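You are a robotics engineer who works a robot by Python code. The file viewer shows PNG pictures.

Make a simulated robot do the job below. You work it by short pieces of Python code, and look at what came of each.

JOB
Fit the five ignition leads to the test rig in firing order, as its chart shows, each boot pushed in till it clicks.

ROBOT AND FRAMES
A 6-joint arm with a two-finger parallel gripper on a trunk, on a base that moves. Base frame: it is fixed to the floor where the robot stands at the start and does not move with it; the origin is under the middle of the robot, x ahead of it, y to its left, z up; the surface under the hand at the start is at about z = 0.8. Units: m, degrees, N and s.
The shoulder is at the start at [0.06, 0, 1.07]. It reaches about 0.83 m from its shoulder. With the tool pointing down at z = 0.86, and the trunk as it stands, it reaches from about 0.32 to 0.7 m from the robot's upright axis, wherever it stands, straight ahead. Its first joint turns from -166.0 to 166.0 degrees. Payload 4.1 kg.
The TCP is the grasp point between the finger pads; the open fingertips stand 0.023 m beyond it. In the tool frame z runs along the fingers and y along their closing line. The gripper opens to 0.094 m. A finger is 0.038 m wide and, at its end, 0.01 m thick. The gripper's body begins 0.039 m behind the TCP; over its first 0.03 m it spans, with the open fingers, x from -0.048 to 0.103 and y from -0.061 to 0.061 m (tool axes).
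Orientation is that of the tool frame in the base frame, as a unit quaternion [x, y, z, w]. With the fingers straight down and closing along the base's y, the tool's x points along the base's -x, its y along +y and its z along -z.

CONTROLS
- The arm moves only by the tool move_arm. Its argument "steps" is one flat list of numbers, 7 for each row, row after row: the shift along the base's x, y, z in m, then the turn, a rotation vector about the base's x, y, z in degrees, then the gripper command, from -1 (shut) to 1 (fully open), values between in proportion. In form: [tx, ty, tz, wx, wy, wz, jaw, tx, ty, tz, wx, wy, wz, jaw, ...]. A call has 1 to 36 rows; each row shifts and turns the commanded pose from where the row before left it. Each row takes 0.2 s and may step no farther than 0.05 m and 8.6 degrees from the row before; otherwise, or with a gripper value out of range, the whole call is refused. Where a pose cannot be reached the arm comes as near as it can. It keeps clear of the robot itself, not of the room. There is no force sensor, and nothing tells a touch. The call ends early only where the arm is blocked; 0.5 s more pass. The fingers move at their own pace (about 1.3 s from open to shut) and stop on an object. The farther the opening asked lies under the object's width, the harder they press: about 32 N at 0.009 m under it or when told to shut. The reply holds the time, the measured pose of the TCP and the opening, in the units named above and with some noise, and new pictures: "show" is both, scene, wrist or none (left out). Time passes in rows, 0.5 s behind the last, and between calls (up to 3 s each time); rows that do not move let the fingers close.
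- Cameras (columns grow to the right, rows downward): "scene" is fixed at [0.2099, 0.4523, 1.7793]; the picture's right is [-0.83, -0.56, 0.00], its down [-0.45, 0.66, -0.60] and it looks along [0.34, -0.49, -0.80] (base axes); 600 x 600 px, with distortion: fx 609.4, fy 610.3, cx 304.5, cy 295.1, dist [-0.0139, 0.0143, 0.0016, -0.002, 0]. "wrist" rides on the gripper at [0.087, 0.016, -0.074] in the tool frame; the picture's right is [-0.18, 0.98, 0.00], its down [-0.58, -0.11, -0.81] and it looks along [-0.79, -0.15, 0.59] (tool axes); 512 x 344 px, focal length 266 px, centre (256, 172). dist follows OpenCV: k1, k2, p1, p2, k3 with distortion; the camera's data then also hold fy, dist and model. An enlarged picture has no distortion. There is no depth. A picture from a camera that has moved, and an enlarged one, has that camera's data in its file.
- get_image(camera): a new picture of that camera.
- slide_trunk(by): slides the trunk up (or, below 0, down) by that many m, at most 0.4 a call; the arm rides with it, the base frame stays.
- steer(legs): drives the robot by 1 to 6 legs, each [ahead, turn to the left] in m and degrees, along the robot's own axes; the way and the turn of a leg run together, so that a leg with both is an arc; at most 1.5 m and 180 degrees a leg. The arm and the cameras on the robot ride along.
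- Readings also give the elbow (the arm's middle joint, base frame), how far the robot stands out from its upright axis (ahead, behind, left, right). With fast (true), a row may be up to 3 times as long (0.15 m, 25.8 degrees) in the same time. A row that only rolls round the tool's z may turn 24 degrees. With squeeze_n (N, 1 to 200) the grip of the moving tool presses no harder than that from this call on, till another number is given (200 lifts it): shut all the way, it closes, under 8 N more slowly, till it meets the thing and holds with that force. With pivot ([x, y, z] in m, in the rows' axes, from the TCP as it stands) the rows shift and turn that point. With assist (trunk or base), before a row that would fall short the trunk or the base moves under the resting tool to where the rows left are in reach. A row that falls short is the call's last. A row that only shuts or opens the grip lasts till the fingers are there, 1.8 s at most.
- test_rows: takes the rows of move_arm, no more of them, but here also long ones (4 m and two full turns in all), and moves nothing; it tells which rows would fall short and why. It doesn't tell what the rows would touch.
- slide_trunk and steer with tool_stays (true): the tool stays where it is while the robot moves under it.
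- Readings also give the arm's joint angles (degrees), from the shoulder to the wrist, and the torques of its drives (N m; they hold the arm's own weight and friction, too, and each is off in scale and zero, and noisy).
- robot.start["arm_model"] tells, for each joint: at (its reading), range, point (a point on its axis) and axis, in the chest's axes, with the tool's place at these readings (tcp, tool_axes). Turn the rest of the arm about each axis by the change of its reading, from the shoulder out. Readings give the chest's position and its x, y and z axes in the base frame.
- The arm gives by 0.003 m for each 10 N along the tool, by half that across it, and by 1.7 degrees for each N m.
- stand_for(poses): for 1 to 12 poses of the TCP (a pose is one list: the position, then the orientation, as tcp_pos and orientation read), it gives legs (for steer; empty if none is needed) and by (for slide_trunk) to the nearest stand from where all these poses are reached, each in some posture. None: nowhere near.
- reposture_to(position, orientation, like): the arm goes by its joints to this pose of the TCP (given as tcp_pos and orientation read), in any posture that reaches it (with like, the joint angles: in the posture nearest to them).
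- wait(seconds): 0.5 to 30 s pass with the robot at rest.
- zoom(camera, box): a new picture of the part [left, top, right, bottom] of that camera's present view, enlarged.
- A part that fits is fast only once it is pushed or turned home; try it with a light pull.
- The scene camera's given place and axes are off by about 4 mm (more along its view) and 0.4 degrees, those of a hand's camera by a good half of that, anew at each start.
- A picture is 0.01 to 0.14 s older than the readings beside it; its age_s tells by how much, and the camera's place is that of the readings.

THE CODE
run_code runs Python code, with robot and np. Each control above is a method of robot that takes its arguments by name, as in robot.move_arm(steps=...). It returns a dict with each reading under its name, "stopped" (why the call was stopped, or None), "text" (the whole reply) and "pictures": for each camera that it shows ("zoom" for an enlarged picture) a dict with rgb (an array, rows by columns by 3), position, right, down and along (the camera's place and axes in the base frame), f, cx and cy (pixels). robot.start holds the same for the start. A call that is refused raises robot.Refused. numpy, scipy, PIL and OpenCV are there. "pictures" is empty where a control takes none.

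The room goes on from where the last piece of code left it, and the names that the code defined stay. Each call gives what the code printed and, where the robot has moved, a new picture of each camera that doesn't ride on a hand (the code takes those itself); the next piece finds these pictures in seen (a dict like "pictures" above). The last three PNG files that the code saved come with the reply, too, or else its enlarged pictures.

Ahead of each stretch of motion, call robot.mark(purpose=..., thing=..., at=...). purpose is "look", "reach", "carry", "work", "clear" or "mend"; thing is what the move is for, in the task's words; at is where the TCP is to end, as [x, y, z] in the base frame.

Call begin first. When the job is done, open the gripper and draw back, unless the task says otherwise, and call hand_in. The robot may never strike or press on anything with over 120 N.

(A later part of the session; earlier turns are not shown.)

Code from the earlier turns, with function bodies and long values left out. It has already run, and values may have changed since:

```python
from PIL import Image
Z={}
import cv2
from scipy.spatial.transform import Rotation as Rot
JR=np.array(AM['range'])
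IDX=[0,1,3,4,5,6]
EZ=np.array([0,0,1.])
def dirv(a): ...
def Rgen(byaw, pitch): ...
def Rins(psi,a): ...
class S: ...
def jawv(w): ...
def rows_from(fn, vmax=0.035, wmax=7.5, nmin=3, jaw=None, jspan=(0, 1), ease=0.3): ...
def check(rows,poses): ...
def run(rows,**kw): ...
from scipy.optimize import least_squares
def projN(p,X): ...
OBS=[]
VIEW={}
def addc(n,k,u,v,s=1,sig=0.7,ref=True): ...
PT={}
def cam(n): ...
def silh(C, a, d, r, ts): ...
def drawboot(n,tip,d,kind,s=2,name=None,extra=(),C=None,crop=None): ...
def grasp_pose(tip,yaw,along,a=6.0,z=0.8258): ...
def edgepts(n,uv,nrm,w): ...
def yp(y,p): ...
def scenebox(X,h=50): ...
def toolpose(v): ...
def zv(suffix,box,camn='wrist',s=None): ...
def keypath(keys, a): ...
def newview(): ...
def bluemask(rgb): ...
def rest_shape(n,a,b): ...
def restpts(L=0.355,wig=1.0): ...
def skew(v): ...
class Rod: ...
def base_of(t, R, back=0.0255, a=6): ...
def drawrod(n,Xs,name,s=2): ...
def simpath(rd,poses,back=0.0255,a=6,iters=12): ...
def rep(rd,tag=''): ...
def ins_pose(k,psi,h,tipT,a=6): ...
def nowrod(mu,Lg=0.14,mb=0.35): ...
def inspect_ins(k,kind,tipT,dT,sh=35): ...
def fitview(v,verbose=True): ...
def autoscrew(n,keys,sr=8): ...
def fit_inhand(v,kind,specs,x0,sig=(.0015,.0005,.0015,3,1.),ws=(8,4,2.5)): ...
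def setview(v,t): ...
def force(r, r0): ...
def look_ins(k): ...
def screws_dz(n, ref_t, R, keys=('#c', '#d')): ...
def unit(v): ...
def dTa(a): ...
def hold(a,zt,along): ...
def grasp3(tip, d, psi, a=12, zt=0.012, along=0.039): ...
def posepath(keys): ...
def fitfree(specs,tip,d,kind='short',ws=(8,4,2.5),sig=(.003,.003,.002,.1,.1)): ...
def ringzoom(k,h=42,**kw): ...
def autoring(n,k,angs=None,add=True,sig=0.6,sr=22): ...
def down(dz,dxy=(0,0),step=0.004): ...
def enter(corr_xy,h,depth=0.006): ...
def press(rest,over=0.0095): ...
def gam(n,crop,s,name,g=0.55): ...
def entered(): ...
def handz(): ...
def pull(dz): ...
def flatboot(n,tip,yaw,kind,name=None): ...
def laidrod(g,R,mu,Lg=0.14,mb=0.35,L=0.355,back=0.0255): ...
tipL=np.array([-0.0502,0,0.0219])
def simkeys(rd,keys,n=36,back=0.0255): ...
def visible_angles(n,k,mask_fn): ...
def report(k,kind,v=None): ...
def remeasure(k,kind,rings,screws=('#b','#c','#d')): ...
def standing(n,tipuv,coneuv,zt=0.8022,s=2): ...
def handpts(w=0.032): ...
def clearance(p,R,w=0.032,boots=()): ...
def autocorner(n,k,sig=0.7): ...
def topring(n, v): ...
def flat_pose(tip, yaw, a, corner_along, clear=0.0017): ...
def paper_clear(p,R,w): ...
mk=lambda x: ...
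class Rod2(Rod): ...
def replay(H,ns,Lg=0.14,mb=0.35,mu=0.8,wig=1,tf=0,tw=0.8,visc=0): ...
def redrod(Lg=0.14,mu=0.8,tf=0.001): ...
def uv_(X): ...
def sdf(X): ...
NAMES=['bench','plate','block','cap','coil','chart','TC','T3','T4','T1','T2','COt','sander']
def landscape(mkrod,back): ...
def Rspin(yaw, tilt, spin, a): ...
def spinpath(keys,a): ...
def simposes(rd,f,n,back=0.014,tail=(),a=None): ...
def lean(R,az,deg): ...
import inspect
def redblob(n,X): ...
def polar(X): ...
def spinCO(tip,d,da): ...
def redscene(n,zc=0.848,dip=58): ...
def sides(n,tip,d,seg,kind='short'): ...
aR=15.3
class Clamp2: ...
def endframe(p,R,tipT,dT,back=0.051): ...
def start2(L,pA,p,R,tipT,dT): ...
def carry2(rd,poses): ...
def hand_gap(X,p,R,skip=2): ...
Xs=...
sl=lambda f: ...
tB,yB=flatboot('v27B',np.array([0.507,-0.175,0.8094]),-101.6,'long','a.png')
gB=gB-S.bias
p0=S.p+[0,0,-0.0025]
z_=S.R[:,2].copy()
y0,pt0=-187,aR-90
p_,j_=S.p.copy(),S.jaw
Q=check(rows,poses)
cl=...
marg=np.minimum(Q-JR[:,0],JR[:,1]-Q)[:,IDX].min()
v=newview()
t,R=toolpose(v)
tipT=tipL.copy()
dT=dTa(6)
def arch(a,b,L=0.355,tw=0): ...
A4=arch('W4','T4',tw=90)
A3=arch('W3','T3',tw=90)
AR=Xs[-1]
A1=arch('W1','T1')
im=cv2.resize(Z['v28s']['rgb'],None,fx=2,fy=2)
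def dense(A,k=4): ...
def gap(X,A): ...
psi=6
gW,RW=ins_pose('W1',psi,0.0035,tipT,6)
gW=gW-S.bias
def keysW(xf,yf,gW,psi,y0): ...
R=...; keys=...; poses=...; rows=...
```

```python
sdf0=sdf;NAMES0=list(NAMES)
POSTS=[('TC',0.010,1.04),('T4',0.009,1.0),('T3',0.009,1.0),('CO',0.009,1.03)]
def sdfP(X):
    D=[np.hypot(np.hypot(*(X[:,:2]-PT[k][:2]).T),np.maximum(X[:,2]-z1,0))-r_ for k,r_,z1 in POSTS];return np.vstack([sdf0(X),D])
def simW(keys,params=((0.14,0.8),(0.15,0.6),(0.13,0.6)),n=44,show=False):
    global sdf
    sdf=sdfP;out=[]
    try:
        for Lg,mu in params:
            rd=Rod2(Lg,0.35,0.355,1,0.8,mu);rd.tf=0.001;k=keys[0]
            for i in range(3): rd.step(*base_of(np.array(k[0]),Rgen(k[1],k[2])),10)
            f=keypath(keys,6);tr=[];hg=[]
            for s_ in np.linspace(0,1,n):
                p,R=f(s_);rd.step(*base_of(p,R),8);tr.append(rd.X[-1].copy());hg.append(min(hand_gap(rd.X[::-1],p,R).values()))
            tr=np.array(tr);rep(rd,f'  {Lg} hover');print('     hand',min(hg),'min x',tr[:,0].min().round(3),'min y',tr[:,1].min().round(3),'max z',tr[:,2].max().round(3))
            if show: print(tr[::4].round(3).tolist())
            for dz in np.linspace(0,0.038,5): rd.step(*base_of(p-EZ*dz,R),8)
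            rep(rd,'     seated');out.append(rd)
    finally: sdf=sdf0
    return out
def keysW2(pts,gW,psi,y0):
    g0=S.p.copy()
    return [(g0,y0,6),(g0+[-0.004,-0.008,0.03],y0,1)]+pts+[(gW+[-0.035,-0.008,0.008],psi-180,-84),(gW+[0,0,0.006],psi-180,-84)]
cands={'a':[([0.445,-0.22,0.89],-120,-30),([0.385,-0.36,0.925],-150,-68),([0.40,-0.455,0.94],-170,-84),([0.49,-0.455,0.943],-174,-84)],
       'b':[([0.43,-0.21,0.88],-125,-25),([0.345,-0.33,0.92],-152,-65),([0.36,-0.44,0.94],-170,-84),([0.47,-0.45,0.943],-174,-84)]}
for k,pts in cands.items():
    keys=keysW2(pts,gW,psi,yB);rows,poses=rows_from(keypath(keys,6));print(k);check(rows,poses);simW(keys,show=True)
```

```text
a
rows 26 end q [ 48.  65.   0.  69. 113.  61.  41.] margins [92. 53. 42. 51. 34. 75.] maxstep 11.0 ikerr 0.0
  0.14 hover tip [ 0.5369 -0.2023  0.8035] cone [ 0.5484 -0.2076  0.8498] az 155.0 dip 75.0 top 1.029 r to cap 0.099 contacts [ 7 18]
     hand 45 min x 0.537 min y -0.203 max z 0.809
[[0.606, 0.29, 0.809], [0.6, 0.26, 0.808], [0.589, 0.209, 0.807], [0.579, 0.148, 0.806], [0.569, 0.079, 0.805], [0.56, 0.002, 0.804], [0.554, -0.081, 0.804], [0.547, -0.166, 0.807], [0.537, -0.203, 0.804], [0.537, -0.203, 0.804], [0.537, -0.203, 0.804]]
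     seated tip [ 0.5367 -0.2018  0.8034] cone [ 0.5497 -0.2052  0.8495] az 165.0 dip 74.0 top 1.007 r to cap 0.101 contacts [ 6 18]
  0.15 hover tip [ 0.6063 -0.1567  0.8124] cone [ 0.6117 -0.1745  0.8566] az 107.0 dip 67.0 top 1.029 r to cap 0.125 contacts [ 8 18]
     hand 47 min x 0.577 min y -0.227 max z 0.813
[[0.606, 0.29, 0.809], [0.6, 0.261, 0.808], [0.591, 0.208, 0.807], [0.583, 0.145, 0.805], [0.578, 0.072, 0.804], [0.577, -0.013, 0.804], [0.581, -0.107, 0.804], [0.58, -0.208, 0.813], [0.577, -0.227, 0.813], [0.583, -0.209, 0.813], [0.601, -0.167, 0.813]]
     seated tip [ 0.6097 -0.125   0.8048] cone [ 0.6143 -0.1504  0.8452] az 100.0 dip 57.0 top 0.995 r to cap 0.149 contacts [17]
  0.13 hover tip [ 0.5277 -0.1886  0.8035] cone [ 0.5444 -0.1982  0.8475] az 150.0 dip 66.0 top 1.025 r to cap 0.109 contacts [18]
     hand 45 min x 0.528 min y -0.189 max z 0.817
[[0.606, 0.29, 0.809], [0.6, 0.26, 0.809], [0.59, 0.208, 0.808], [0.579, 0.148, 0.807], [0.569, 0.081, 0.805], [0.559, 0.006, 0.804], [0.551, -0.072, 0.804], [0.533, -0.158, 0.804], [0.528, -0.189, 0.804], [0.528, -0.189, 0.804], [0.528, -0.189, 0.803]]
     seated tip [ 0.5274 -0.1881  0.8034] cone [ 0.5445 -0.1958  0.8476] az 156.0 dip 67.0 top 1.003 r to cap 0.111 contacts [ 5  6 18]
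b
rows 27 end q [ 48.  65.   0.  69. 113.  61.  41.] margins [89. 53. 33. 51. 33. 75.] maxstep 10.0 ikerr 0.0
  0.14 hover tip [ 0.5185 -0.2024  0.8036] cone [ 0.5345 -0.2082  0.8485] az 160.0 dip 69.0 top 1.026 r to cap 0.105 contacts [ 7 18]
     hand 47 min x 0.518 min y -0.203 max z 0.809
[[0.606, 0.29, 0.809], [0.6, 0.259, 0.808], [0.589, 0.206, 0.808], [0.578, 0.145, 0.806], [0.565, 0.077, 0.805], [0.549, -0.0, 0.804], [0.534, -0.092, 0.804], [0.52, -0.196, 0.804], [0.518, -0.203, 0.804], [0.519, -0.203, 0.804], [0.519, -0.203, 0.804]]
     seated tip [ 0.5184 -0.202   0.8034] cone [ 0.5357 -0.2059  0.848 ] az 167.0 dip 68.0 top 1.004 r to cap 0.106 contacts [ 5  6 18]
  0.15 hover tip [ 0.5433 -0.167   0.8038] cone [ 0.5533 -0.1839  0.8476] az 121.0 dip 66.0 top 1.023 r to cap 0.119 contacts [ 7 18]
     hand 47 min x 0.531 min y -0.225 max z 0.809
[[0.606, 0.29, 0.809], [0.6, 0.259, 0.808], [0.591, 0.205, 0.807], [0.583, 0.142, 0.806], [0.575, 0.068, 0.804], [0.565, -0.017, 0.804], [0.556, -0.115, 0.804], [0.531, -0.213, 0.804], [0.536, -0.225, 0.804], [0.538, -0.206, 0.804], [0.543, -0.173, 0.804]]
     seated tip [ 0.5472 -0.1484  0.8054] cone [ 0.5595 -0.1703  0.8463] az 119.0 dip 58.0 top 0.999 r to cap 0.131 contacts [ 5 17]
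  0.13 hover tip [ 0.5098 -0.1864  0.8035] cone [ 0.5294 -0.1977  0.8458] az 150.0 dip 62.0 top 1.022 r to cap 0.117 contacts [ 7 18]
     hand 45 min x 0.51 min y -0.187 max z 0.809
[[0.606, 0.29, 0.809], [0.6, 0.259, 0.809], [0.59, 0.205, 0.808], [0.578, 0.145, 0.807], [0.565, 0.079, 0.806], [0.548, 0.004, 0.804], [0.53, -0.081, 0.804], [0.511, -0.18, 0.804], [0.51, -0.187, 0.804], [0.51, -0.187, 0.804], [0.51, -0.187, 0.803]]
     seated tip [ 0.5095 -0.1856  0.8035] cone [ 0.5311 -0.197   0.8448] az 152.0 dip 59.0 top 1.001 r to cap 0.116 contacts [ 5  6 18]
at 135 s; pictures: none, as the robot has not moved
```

```python
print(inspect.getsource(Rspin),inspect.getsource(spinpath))
def simF(f,params=((0.14,0.8),(0.15,0.6),(0.13,0.6),(0.155,0.5)),n=44,show=False):
    global sdf
    sdf=sdfP;out=[]
    try:
        for Lg,mu in params:
            rd=Rod2(Lg,0.35,0.355,1,0.8,mu);rd.tf=0.001
            for i in range(3): rd.step(*base_of(*f(0)),10)
            tr=[];hg=[]
            for s_ in np.linspace(0,1,n):
                p,R=f(s_);rd.step(*base_of(p,R),8);tr.append(rd.X[-1].copy());hg.append(min(hand_gap(rd.X[::-1],p,R).values()))
            tr=np.array(tr);rep(rd,f'  {Lg} hover');print('     hand',min(hg),'min x',tr[:,0].min().round(3),'min y',tr[:,1].min().round(3),'max z',tr[:,2].max().round(3))
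            if show: print(tr[::4,:2].round(3).tolist())
            for dz in np.linspace(0,0.038,5): rd.step(*base_of(p-EZ*dz,R),8)
            rep(rd,'     seated');out.append(rd)
    finally: sdf=sdf0
    return out
def RL(psi,az,deg): return lean(Rins(psi,6),az,deg)   # cable end leaning by deg toward az
print(np.degrees(Rot.from_matrix(RL(yB+180,yB+180,90)@S.R.T).magnitude()))
def pathL(pts,gW,psi,y0):
    g0=S.p.copy()
    return posepath([(g0+[-0.004,-0.008,0.03],Rgen(y0,1))]+[(p,RL(*o)) for p,o in pts]+[(gW+[-0.035,-0.008,0.008],Rins(psi,6)),(gW+[0,0,0.006],Rins(psi,6))])
cands={'c':[([0.44,-0.22,0.885],(62,76,60)),([0.375,-0.35,0.92],(32,75,32)),([0.385,-0.445,0.94],(12,100,14)),([0.48,-0.45,0.943],(6,120,8))],
       'd':[([0.45,-0.22,0.885],(62,78,60)),([0.40,-0.35,0.92],(32,85,35)),([0.41,-0.435,0.94],(12,110,18)),([0.49,-0.44,0.943],(6,135,12))]}
for k,pts in cands.items():
    f=pathL(pts,gW,psi,yB);rows,poses=rows_from(f);print(k);check(rows,poses);simF(f,show=True)
```

```text
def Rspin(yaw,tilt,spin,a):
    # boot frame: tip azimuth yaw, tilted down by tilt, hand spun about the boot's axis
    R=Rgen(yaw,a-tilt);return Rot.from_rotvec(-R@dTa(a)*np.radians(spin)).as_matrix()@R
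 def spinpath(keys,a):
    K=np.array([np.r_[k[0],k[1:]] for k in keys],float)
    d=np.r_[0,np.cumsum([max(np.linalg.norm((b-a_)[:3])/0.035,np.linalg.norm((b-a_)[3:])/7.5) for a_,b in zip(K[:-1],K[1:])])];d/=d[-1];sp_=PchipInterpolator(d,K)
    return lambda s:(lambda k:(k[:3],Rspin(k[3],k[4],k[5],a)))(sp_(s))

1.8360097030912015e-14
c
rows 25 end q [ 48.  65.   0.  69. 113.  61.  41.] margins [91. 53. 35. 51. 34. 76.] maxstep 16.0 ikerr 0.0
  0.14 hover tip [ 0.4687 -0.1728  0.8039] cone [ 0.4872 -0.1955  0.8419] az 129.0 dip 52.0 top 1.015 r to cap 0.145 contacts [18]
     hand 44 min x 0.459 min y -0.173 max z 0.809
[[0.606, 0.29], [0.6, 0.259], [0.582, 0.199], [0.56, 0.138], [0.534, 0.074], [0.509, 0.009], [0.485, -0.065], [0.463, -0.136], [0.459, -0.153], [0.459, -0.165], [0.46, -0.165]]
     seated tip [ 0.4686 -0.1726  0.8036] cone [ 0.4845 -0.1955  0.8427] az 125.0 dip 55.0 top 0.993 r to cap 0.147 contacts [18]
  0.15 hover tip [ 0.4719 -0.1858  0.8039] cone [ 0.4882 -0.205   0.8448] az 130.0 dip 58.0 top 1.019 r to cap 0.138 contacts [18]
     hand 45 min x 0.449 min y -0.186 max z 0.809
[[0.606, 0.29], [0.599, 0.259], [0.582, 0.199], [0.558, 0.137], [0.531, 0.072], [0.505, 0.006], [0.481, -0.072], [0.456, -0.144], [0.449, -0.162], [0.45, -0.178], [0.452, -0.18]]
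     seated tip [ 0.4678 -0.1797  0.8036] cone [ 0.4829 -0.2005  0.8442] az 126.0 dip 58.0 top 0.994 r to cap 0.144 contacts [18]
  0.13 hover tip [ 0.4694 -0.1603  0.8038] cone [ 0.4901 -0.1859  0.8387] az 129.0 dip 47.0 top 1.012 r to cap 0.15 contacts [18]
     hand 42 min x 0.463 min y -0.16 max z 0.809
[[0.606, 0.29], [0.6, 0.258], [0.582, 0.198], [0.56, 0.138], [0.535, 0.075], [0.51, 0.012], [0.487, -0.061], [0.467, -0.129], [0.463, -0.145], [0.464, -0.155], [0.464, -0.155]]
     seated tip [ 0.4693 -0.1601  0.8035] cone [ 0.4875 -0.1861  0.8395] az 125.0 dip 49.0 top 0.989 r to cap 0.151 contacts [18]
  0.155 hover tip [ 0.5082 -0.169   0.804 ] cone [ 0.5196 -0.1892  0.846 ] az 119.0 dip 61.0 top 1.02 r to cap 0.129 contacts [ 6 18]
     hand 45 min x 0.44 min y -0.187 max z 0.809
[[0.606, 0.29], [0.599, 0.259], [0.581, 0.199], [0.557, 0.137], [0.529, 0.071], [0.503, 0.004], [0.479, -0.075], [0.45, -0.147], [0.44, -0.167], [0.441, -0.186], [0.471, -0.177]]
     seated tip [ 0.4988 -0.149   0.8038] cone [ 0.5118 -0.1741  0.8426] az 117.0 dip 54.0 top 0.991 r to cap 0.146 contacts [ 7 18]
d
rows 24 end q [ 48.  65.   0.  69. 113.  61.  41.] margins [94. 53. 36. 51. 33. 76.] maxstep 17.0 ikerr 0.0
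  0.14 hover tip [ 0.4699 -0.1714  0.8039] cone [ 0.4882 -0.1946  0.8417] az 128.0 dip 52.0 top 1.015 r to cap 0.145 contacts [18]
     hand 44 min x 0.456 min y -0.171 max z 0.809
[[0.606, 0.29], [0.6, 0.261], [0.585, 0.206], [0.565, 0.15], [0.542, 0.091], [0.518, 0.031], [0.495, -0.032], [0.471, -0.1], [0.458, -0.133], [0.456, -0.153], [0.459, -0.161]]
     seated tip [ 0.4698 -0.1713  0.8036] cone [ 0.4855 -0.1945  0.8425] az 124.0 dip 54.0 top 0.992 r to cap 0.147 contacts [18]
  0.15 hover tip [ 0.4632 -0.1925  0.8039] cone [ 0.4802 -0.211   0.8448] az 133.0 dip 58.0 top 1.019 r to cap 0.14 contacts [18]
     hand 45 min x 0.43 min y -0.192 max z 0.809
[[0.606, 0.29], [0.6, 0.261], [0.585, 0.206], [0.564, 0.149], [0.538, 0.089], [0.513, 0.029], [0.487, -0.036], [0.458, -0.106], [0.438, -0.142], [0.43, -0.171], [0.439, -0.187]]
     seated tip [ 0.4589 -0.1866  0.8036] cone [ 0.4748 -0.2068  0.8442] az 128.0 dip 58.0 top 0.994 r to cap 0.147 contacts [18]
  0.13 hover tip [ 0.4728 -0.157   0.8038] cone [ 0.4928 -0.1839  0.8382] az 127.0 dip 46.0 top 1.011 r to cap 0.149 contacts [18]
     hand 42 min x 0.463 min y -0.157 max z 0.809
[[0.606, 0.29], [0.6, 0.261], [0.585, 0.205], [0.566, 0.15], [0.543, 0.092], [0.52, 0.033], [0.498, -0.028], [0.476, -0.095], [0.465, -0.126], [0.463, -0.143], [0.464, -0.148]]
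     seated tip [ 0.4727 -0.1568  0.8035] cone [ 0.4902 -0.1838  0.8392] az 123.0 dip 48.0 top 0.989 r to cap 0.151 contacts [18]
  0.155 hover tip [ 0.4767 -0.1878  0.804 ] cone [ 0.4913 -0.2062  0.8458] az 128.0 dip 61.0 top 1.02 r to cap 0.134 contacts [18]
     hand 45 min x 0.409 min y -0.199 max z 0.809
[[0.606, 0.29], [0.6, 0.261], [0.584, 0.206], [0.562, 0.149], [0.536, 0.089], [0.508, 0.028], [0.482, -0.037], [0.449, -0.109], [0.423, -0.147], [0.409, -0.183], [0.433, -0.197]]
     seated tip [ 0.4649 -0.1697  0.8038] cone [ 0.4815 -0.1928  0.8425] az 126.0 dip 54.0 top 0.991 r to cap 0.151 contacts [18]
at 135 s; pictures: none, as the robot has not moved
```

```python
pts=[([0.445,-0.22,0.885],(62,76,60)),([0.39,-0.36,0.92],(32,75,32)),([0.405,-0.46,0.94],(12,95,12)),([0.495,-0.455,0.943],(6,110,6))]
f=pathL(pts,gW,psi,yB);rows,poses=rows_from(f,vmax=0.032,wmax=6.5);Q=check(rows,poses);simF(f,params=((0.14,0.8),(0.15,0.6)))
cl=[min(v[1] for v in clearance(p+S.bias,R,0.0165,('T3','T4','TC','CO','W3','W4')).values()) for p,R in poses];print(cl)
tc=[round(float(sdf((p+S.bias+R@tipT)[None]).min())*1000) for p,R in poses];print(tc)
print([min(min(hand_gap(A,p+S.bias,R).values()) for A in (A3,A4,AR)) for p,R in poses[-8:]])
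marg=np.minimum(Q-JR[:,0],JR[:,1]-Q)[:,IDX].min()
if marg>4 and min(cl[2:])>8 and min(tc)>6:
    robot.mark(purpose='carry',thing='long boot of the ignition lead to plug well 1',at=[float(x) for x in gW])
    r=run(list(rows)+down(-0.006,step=0.003));rfree=r;v=newview();inspect_ins('W1','long',tipT,dT)
```

```text
rows 27 end q [ 48.  65.   0.  69. 113.  61.  41.] margins [93. 53. 36. 51. 36. 75.] maxstep 14.0 ikerr 0.0
  0.14 hover tip [ 0.4763 -0.1707  0.8039] cone [ 0.4936 -0.193   0.8427] az 128.0 dip 54.0 top 1.016 r to cap 0.142 contacts [18]
     hand 44 min x 0.475 min y -0.171 max z 0.809
     seated tip [ 0.4762 -0.1705  0.8035] cone [ 0.4909 -0.1931  0.8432] az 123.0 dip 56.0 top 0.993 r to cap 0.144 contacts [18]
  0.15 hover tip [ 0.4784 -0.183   0.8039] cone [ 0.4936 -0.202   0.8453] az 129.0 dip 60.0 top 1.019 r to cap 0.136 contacts [18]
     hand 45 min x 0.472 min y -0.183 max z 0.809
     seated tip [ 0.4739 -0.176   0.8036] cone [ 0.4883 -0.197   0.8443] az 124.0 dip 58.0 top 0.994 r to cap 0.143 contacts [18]
[5.9, 21.8, 37.9, 44.1, 47.5, 50.2, 53.9, 59.2, 64.4, 69.6, 74.8, 80.1, 85.6, 91.4, 96.6, 96.2, 96.2, 96.7, 97.5, 98.1, 87.4, 65.9, 51.5, 42.9, 36.4, 31.4, 31.1]
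[13, 27, 38, 42, 44, 44, 46, 50, 53, 57, 61, 65, 69, 73, 77, 81, 85, 89, 91, 86, 81, 55, 36, 17, 10, 10, 9]
[126, 97, 72, 63, 59, 48, 37, 31]
t 141.1 tcp [ 0.6144 -0.4006  0.93  ] err mm [-0.4 -2.1 -0.1] rot [0.01 0.01 0.33] w 0.0163 q [47.8, 66.6, 0.0, 68.4, 112.8, 60.9, 41.0] chest [-0.0005, 0.0007, 1.0699]
v30 tool [ 0.6144 -0.4     0.9306] cam-cmd [-2.1 -2.2  0.1] [-0.02  0.07  0.19]
tip - socket mm [-1.21 -0.88  2.63] axis [-0.0012 -0.0003 -1.    ]
at 141 s; pictures: scene, a.png, b.png, c.png
```

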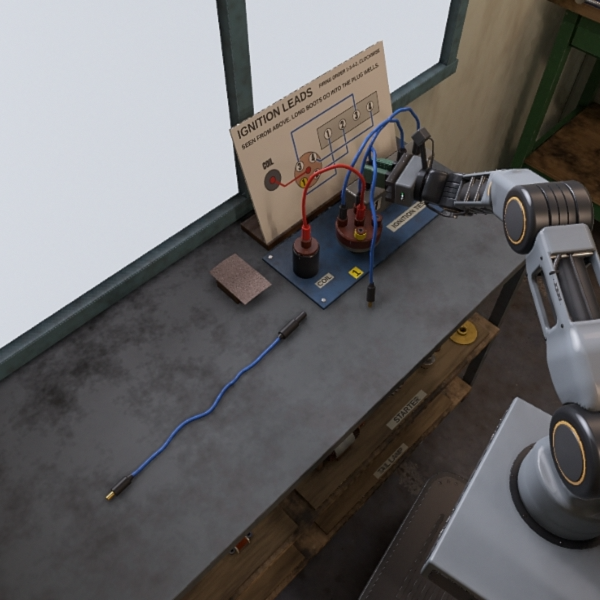

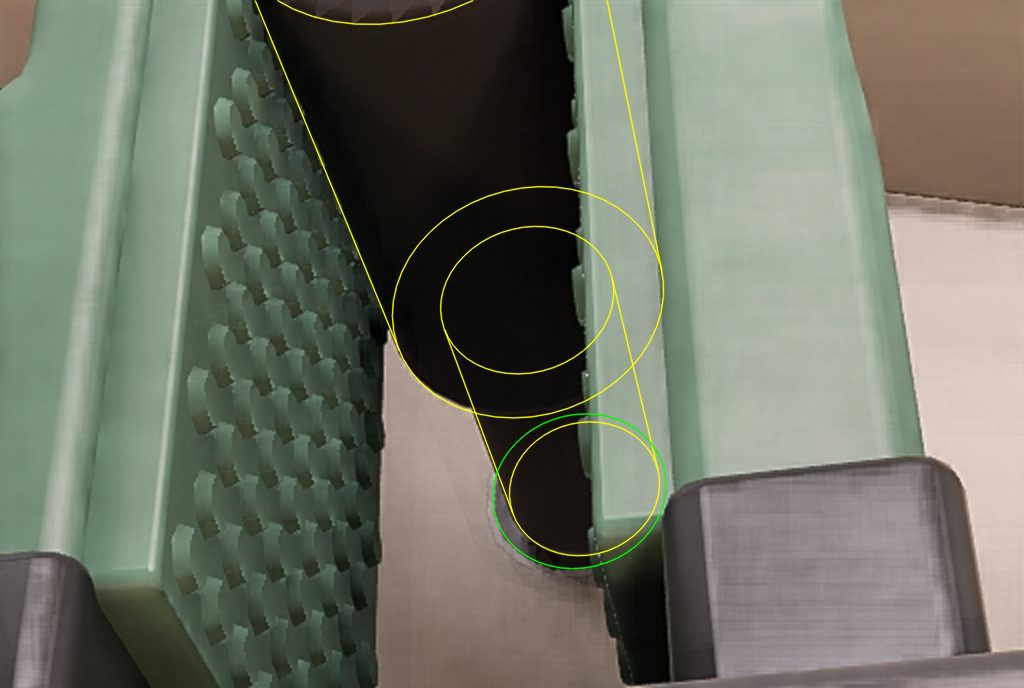

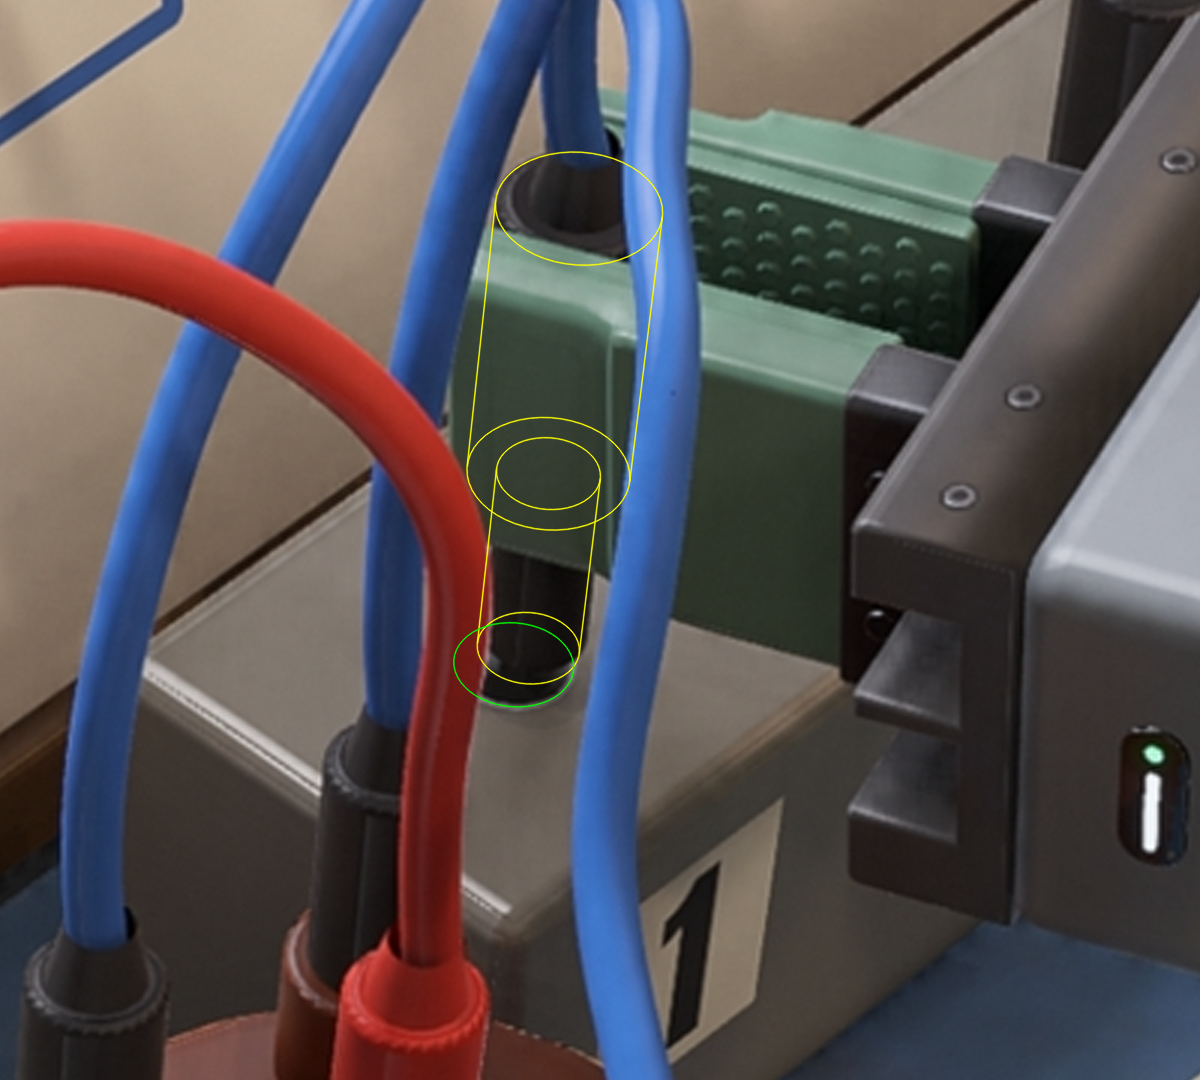

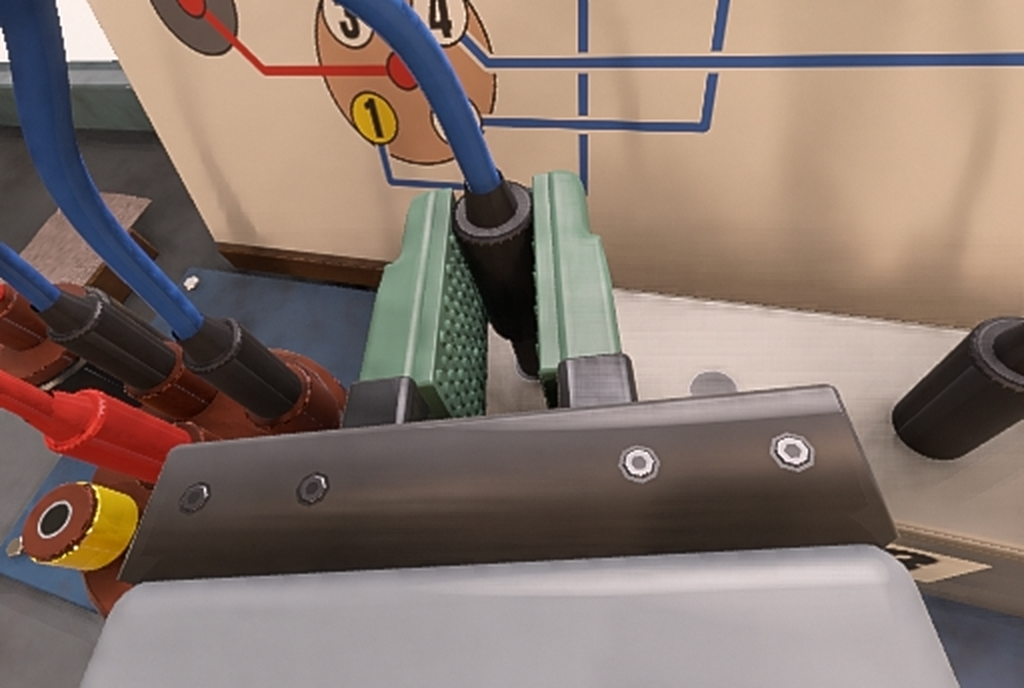

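```python
v='v30'
ringzoom('T1',h=30)
u,w=projN(cam(v),PT['W2']);zv('rW2',[u-42,w-28,u+42,w+28],s=2)
ang=visible_angles('v30h','W1',lambda uv:(uv[:,0]<288)&(uv[:,1]>243));autoring('v30h','W1',ang,sr=6,sig=0.8)
for k,(u,w) in {'#b':(1178,160),'#c':(1023,397),'#d':(959,496)}.items(): addc('v30t',k,u+360,w+360,3,0.7,False)
fitview(v);e=report('W1','long')
```

```text
ring [235.31 177.38] r 4.62 n 60 rms 0.057
    v30rT1 T1 shift mm [-0.16  0.14  0.  ]
ring [293.54 244.66] r 7.99 n 22 rms 0.092
    v30h W1 shift mm [ 0.03 -0.67  0.  ]
view v30 [ 0.22 -0.05 -0.07] [-0.    0.03  0.02] res [ 0.3 -0.  -5.7  1.3  0.1  1.   0.2  0.9 -0.6  1.4] true-cmd [-0.12 -1.56  0.48]
tip - socket mm [-1.02 -0.93  2.55] axis [-0.0018 -0.0004 -1.    ] bias [-0.12 -1.56  0.48]
at 141 s; pictures: v30rW2.png, a.png, b.png
```

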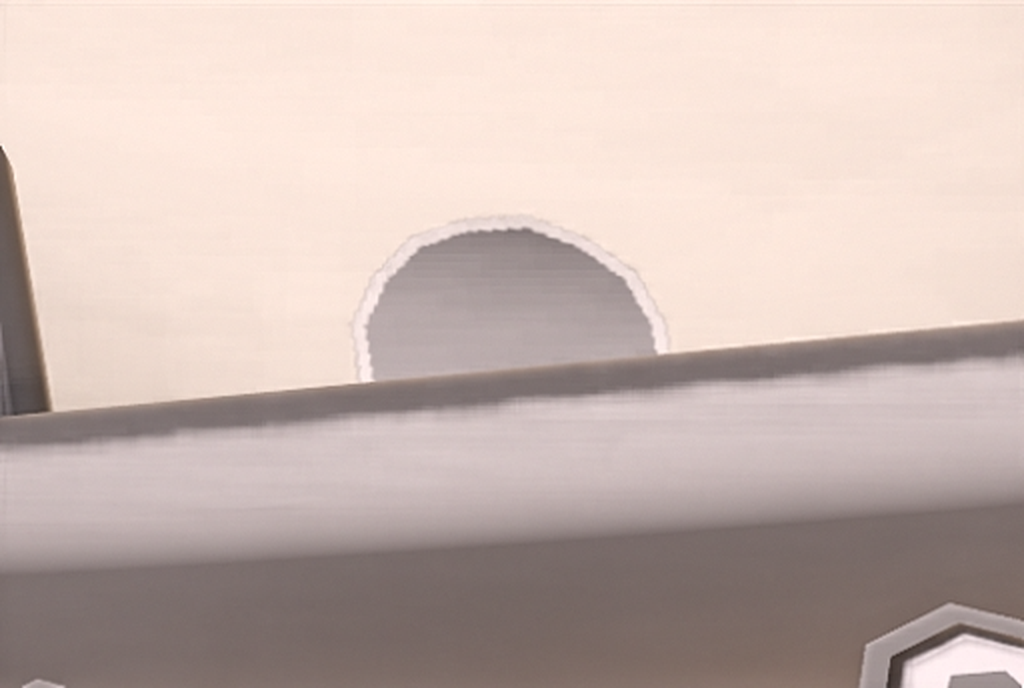

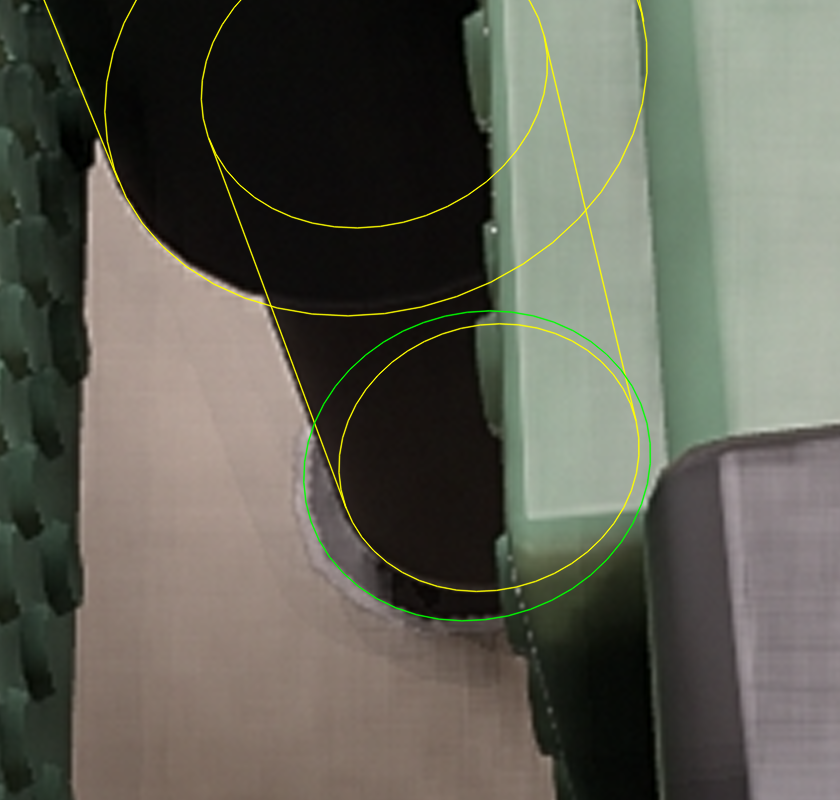

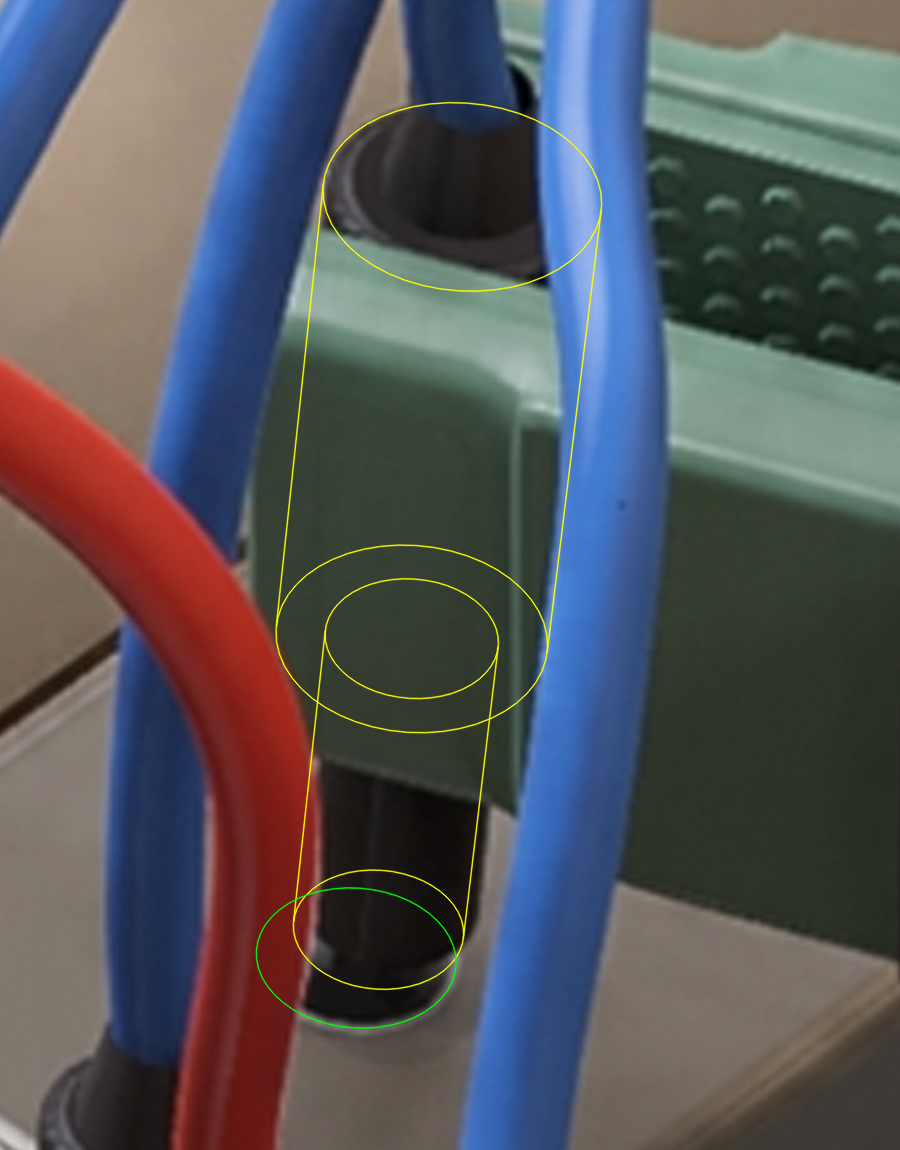

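```python
OBS[:]=[o for o in OBS if not (o[0]=='v30h' and o[1]=='W1')]
def arcfit(n,k,ang,r0,w=4):
    C=cam(n);th=np.radians(ang);D=np.stack([np.cos(th),np.sin(th),0*th],-1);x=np.array([0,0,r0])
    f=lambda x,dr=0:projN(C,PT[k]+[x[0],x[1],0]+D*(x[2]+dr))
    for w_ in (w,2.5,2):
        U=f(x);N=f(x,1e-4)-U;N/=np.linalg.norm(N,axis=1)[:,None];E=edgepts(n,U,N,w_)[0]
        s=least_squares(lambda x:np.r_[((f(x)-E)*N).sum(1),(x[2]-r0)/1e-4],x,loss='soft_l1',x_scale=1e-3);x=s.x
    print(n,k,(x*1000).round(2),np.median(np.abs(s.fun)).round(2));return projN(C,PT[k]+[x[0],x[1],0])
ang=visible_angles('v30rW2','W2',lambda uv:uv[:,1]<182-(uv[:,0]-185)*0.095-4)
OBS.append(('v30rW2','W2',arcfit('v30rW2','W2',ang,0.0066,6),0.6));fitview(v)
t,R=toolpose(v)
for sd in (0,1): print(sd,silh(cam('v30h'),t+R@tipT,-R@dT,0.006,np.array([.008]))[sd],silh(cam('v30t'),t+R@tipT,-R@dT,0.006,np.array([.008]))[sd])
x,tT,dT2=fit_inhand(v,'long',{'v30h':[('side',0,1,.004,.016),('rim',1,0,30,85,0.001),('rim',0,0,0,40,0.0007)],'v30t':[('side',0,0,.002,.012),('rim',0,0,-70,-20,0.0007)]},np.r_[tipT,6,0],sig=(.0004,.0003,.0005,0.5,0.3),ws=(3,2.5))
print(tT-tipT);e=report('W1','long')
```

```text
v30rW2 W2 [-0.21  0.11  6.65] 0.47
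view v30 [ 0.29 -0.14  0.07] [-0.01  0.    0.06] res [ 0.1  0.2  0.1  0.2  0.4  0.1 -0.4  0.6 -0.2 -0.1] true-cmd [-0.05 -1.66  0.61]
0 [[323.0043 210.0044]] [[314.6123 320.4109]]
1 [[247.5633 232.8728]] [[280.4742 317.0314]]
fit [-0.0492  0.      0.0209  5.9214 -0.2297] med|res| 0.36 sd [0.0001 0.0001 0.0001 0.2018 0.212 ]
[ 0.001  0.    -0.001]
tip - socket mm [-0.92 -1.01  2.69] axis [-0.0013 -0.0005 -1.    ] bias [-0.05 -1.66  0.61]
at 141 s; pictures: a.png, b.png
```

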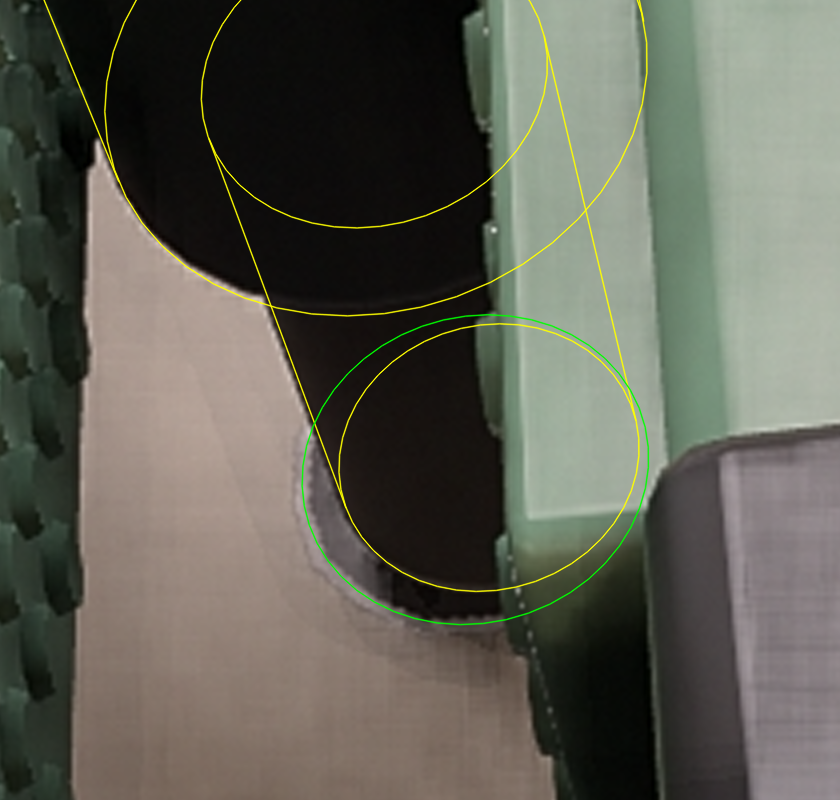

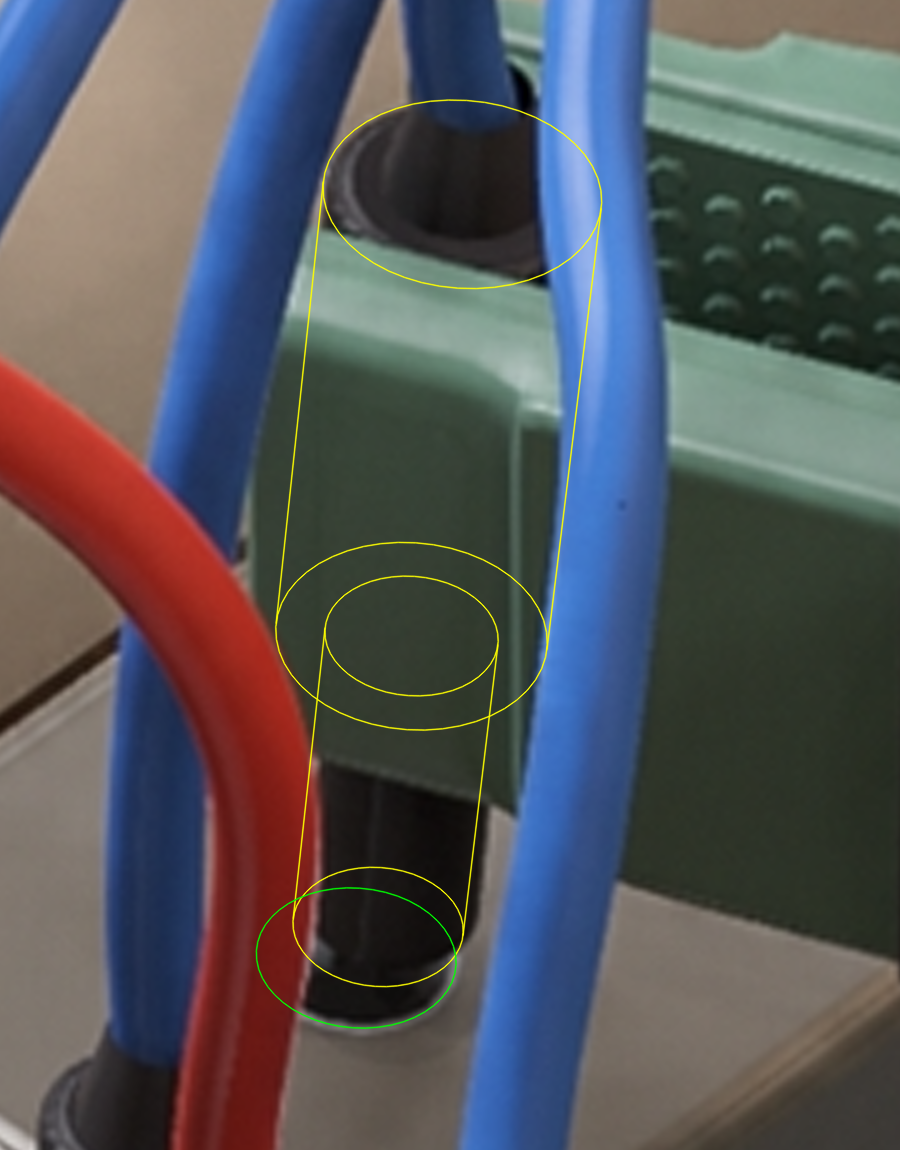

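```python
zv('q',scenebox(PT['W1']+EZ*0.008,20),'scene')
def gcrop(n,tip,d,k,name,h=45,s=10,kind='long'):
    C=cam(n);u,w=projN(C,tip+EZ*0.006).astype(int);old=Z[n]['rgb'];Z[n]['rgb']=(255*(old/255.)**0.5).astype(np.uint8)
    drawboot(n,tip,d,kind,s,name,[(PT[k],EZ,0.00705 if k[0]=='W' else 0.00462)],crop=(u-h,w-h,u+h,w+h));Z[n]['rgb']=old
t,R=toolpose('v30');gcrop('v30q',t+R@tipL,R@dT,'W1','a.png',110,4)
for n,nm in (('v14t','b.png'),('v15t','c.png')):
    t,R=toolpose(VIEW[n][1]);gcrop(n,t+R@tipL,R@dT,'W3',nm);print(n,(t+R@tipL-PT['W3'])*1000)
```

```text
v14t [ 0.8263 -0.0291  7.5618]
v15t [ 0.0391 -0.2298 -2.8438]
at 141 s; pictures: a.png, b.png, c.png
```

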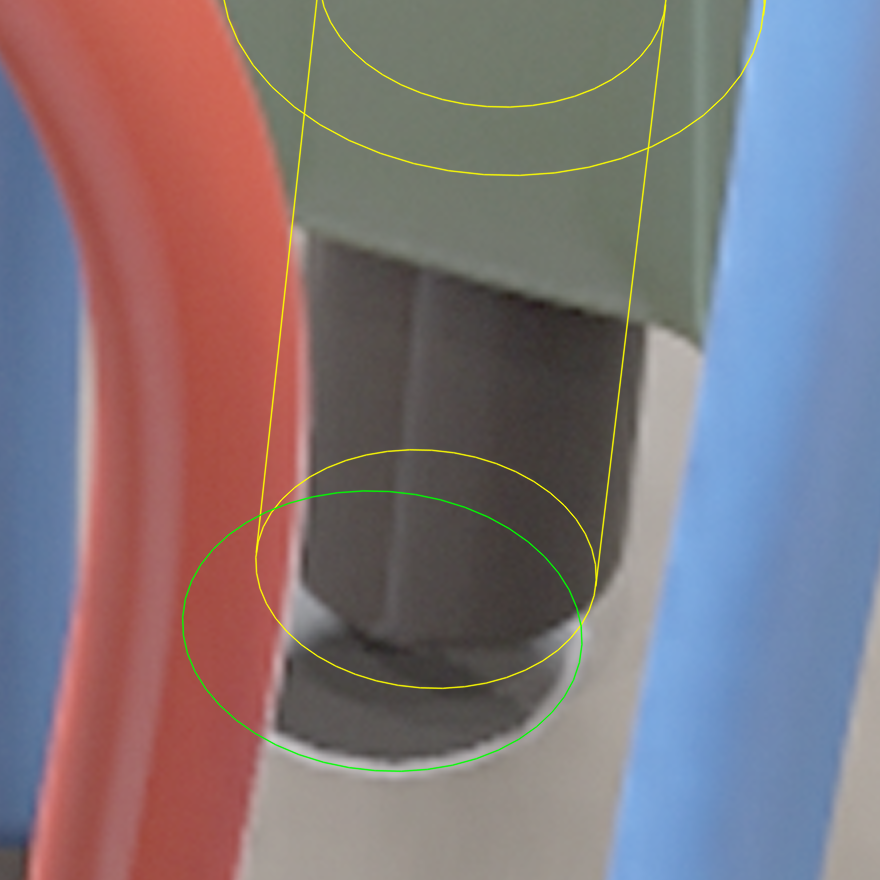

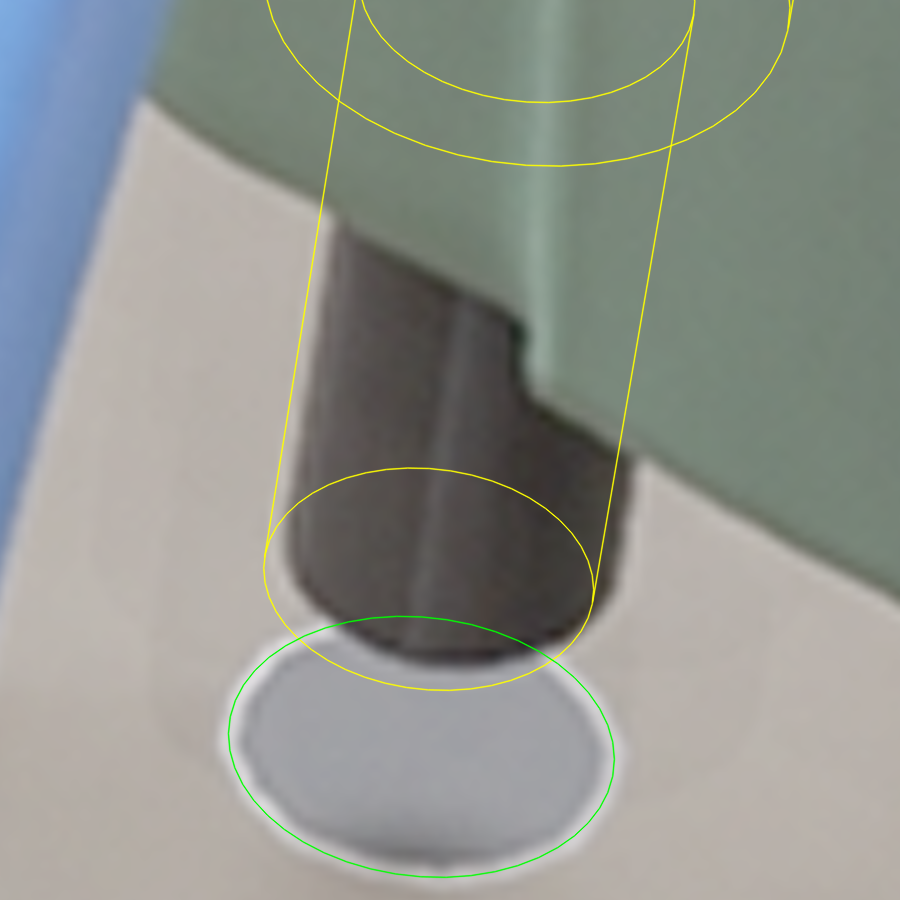

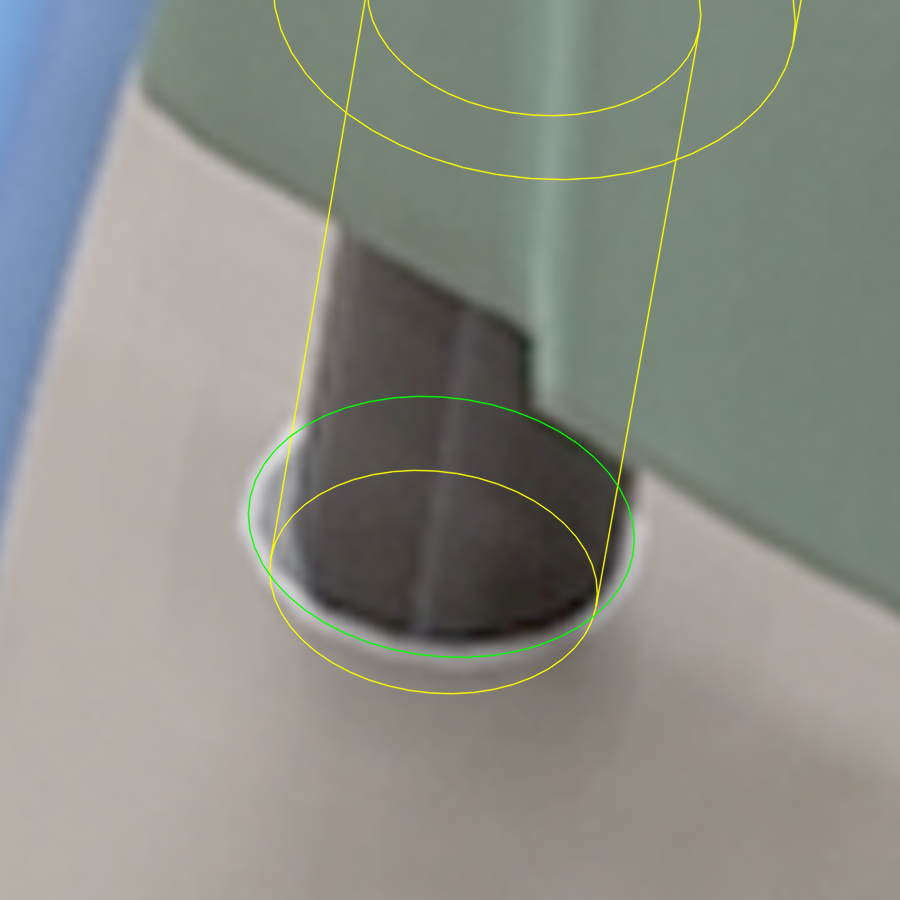

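```python
tipL2=np.array([-0.0493,0,0.0209]);tipT=tipL2.copy();t,R=toolpose('v30');e=t+R@tipT-PT['W1'];print(e*1000);S.bias=t-S.p
robot.mark(purpose='work',thing='long boot of the ignition lead into plug well 1',at=[float(x) for x in S.p+[-e[0],-e[1],-e[2]-0.0275]])
ok=enter(-e[:2],e[2],0.006)
if ok:
    press(0.0275-0.006,0.010)
print(ok,handz(),'expected',PT['W1'][2]-0.0275-(S.R@tipT)[2]);look_ins('W1')
```

```text
[-1.8187 -1.1106  3.6907]
t 142.2 tcp [ 0.6163 -0.3984  0.921 ] err mm [-0.3 -1.   0.6] rot [-0.09  0.17  0.26] w 0.0163 q [47.6, 67.9, 0.0, 67.6, 113.3, 61.0, 40.3] chest [-0.0006, 0.0007, 1.0699]
entered? F [ 3.  -2.2 -2.1] lag mm -0.0
t 144.1 tcp [ 0.6145 -0.3981  0.8984] err mm [-2.4 -0.7  9.5] rot [-0.12 -0.73  0.34] w 0.0163 q [47.6, 71.8, 0.0, 64.7, 114.1, 61.9, 39.0] chest [-0.0004, 0.0015, 1.0702]
pressed F [  3.4  -1.5 -19.3] lag mm 8.9 over 10.0
True 0.9000717664222481 expected 0.8994849529703118
at 144 s; pictures: scene, c.png, b.png
```

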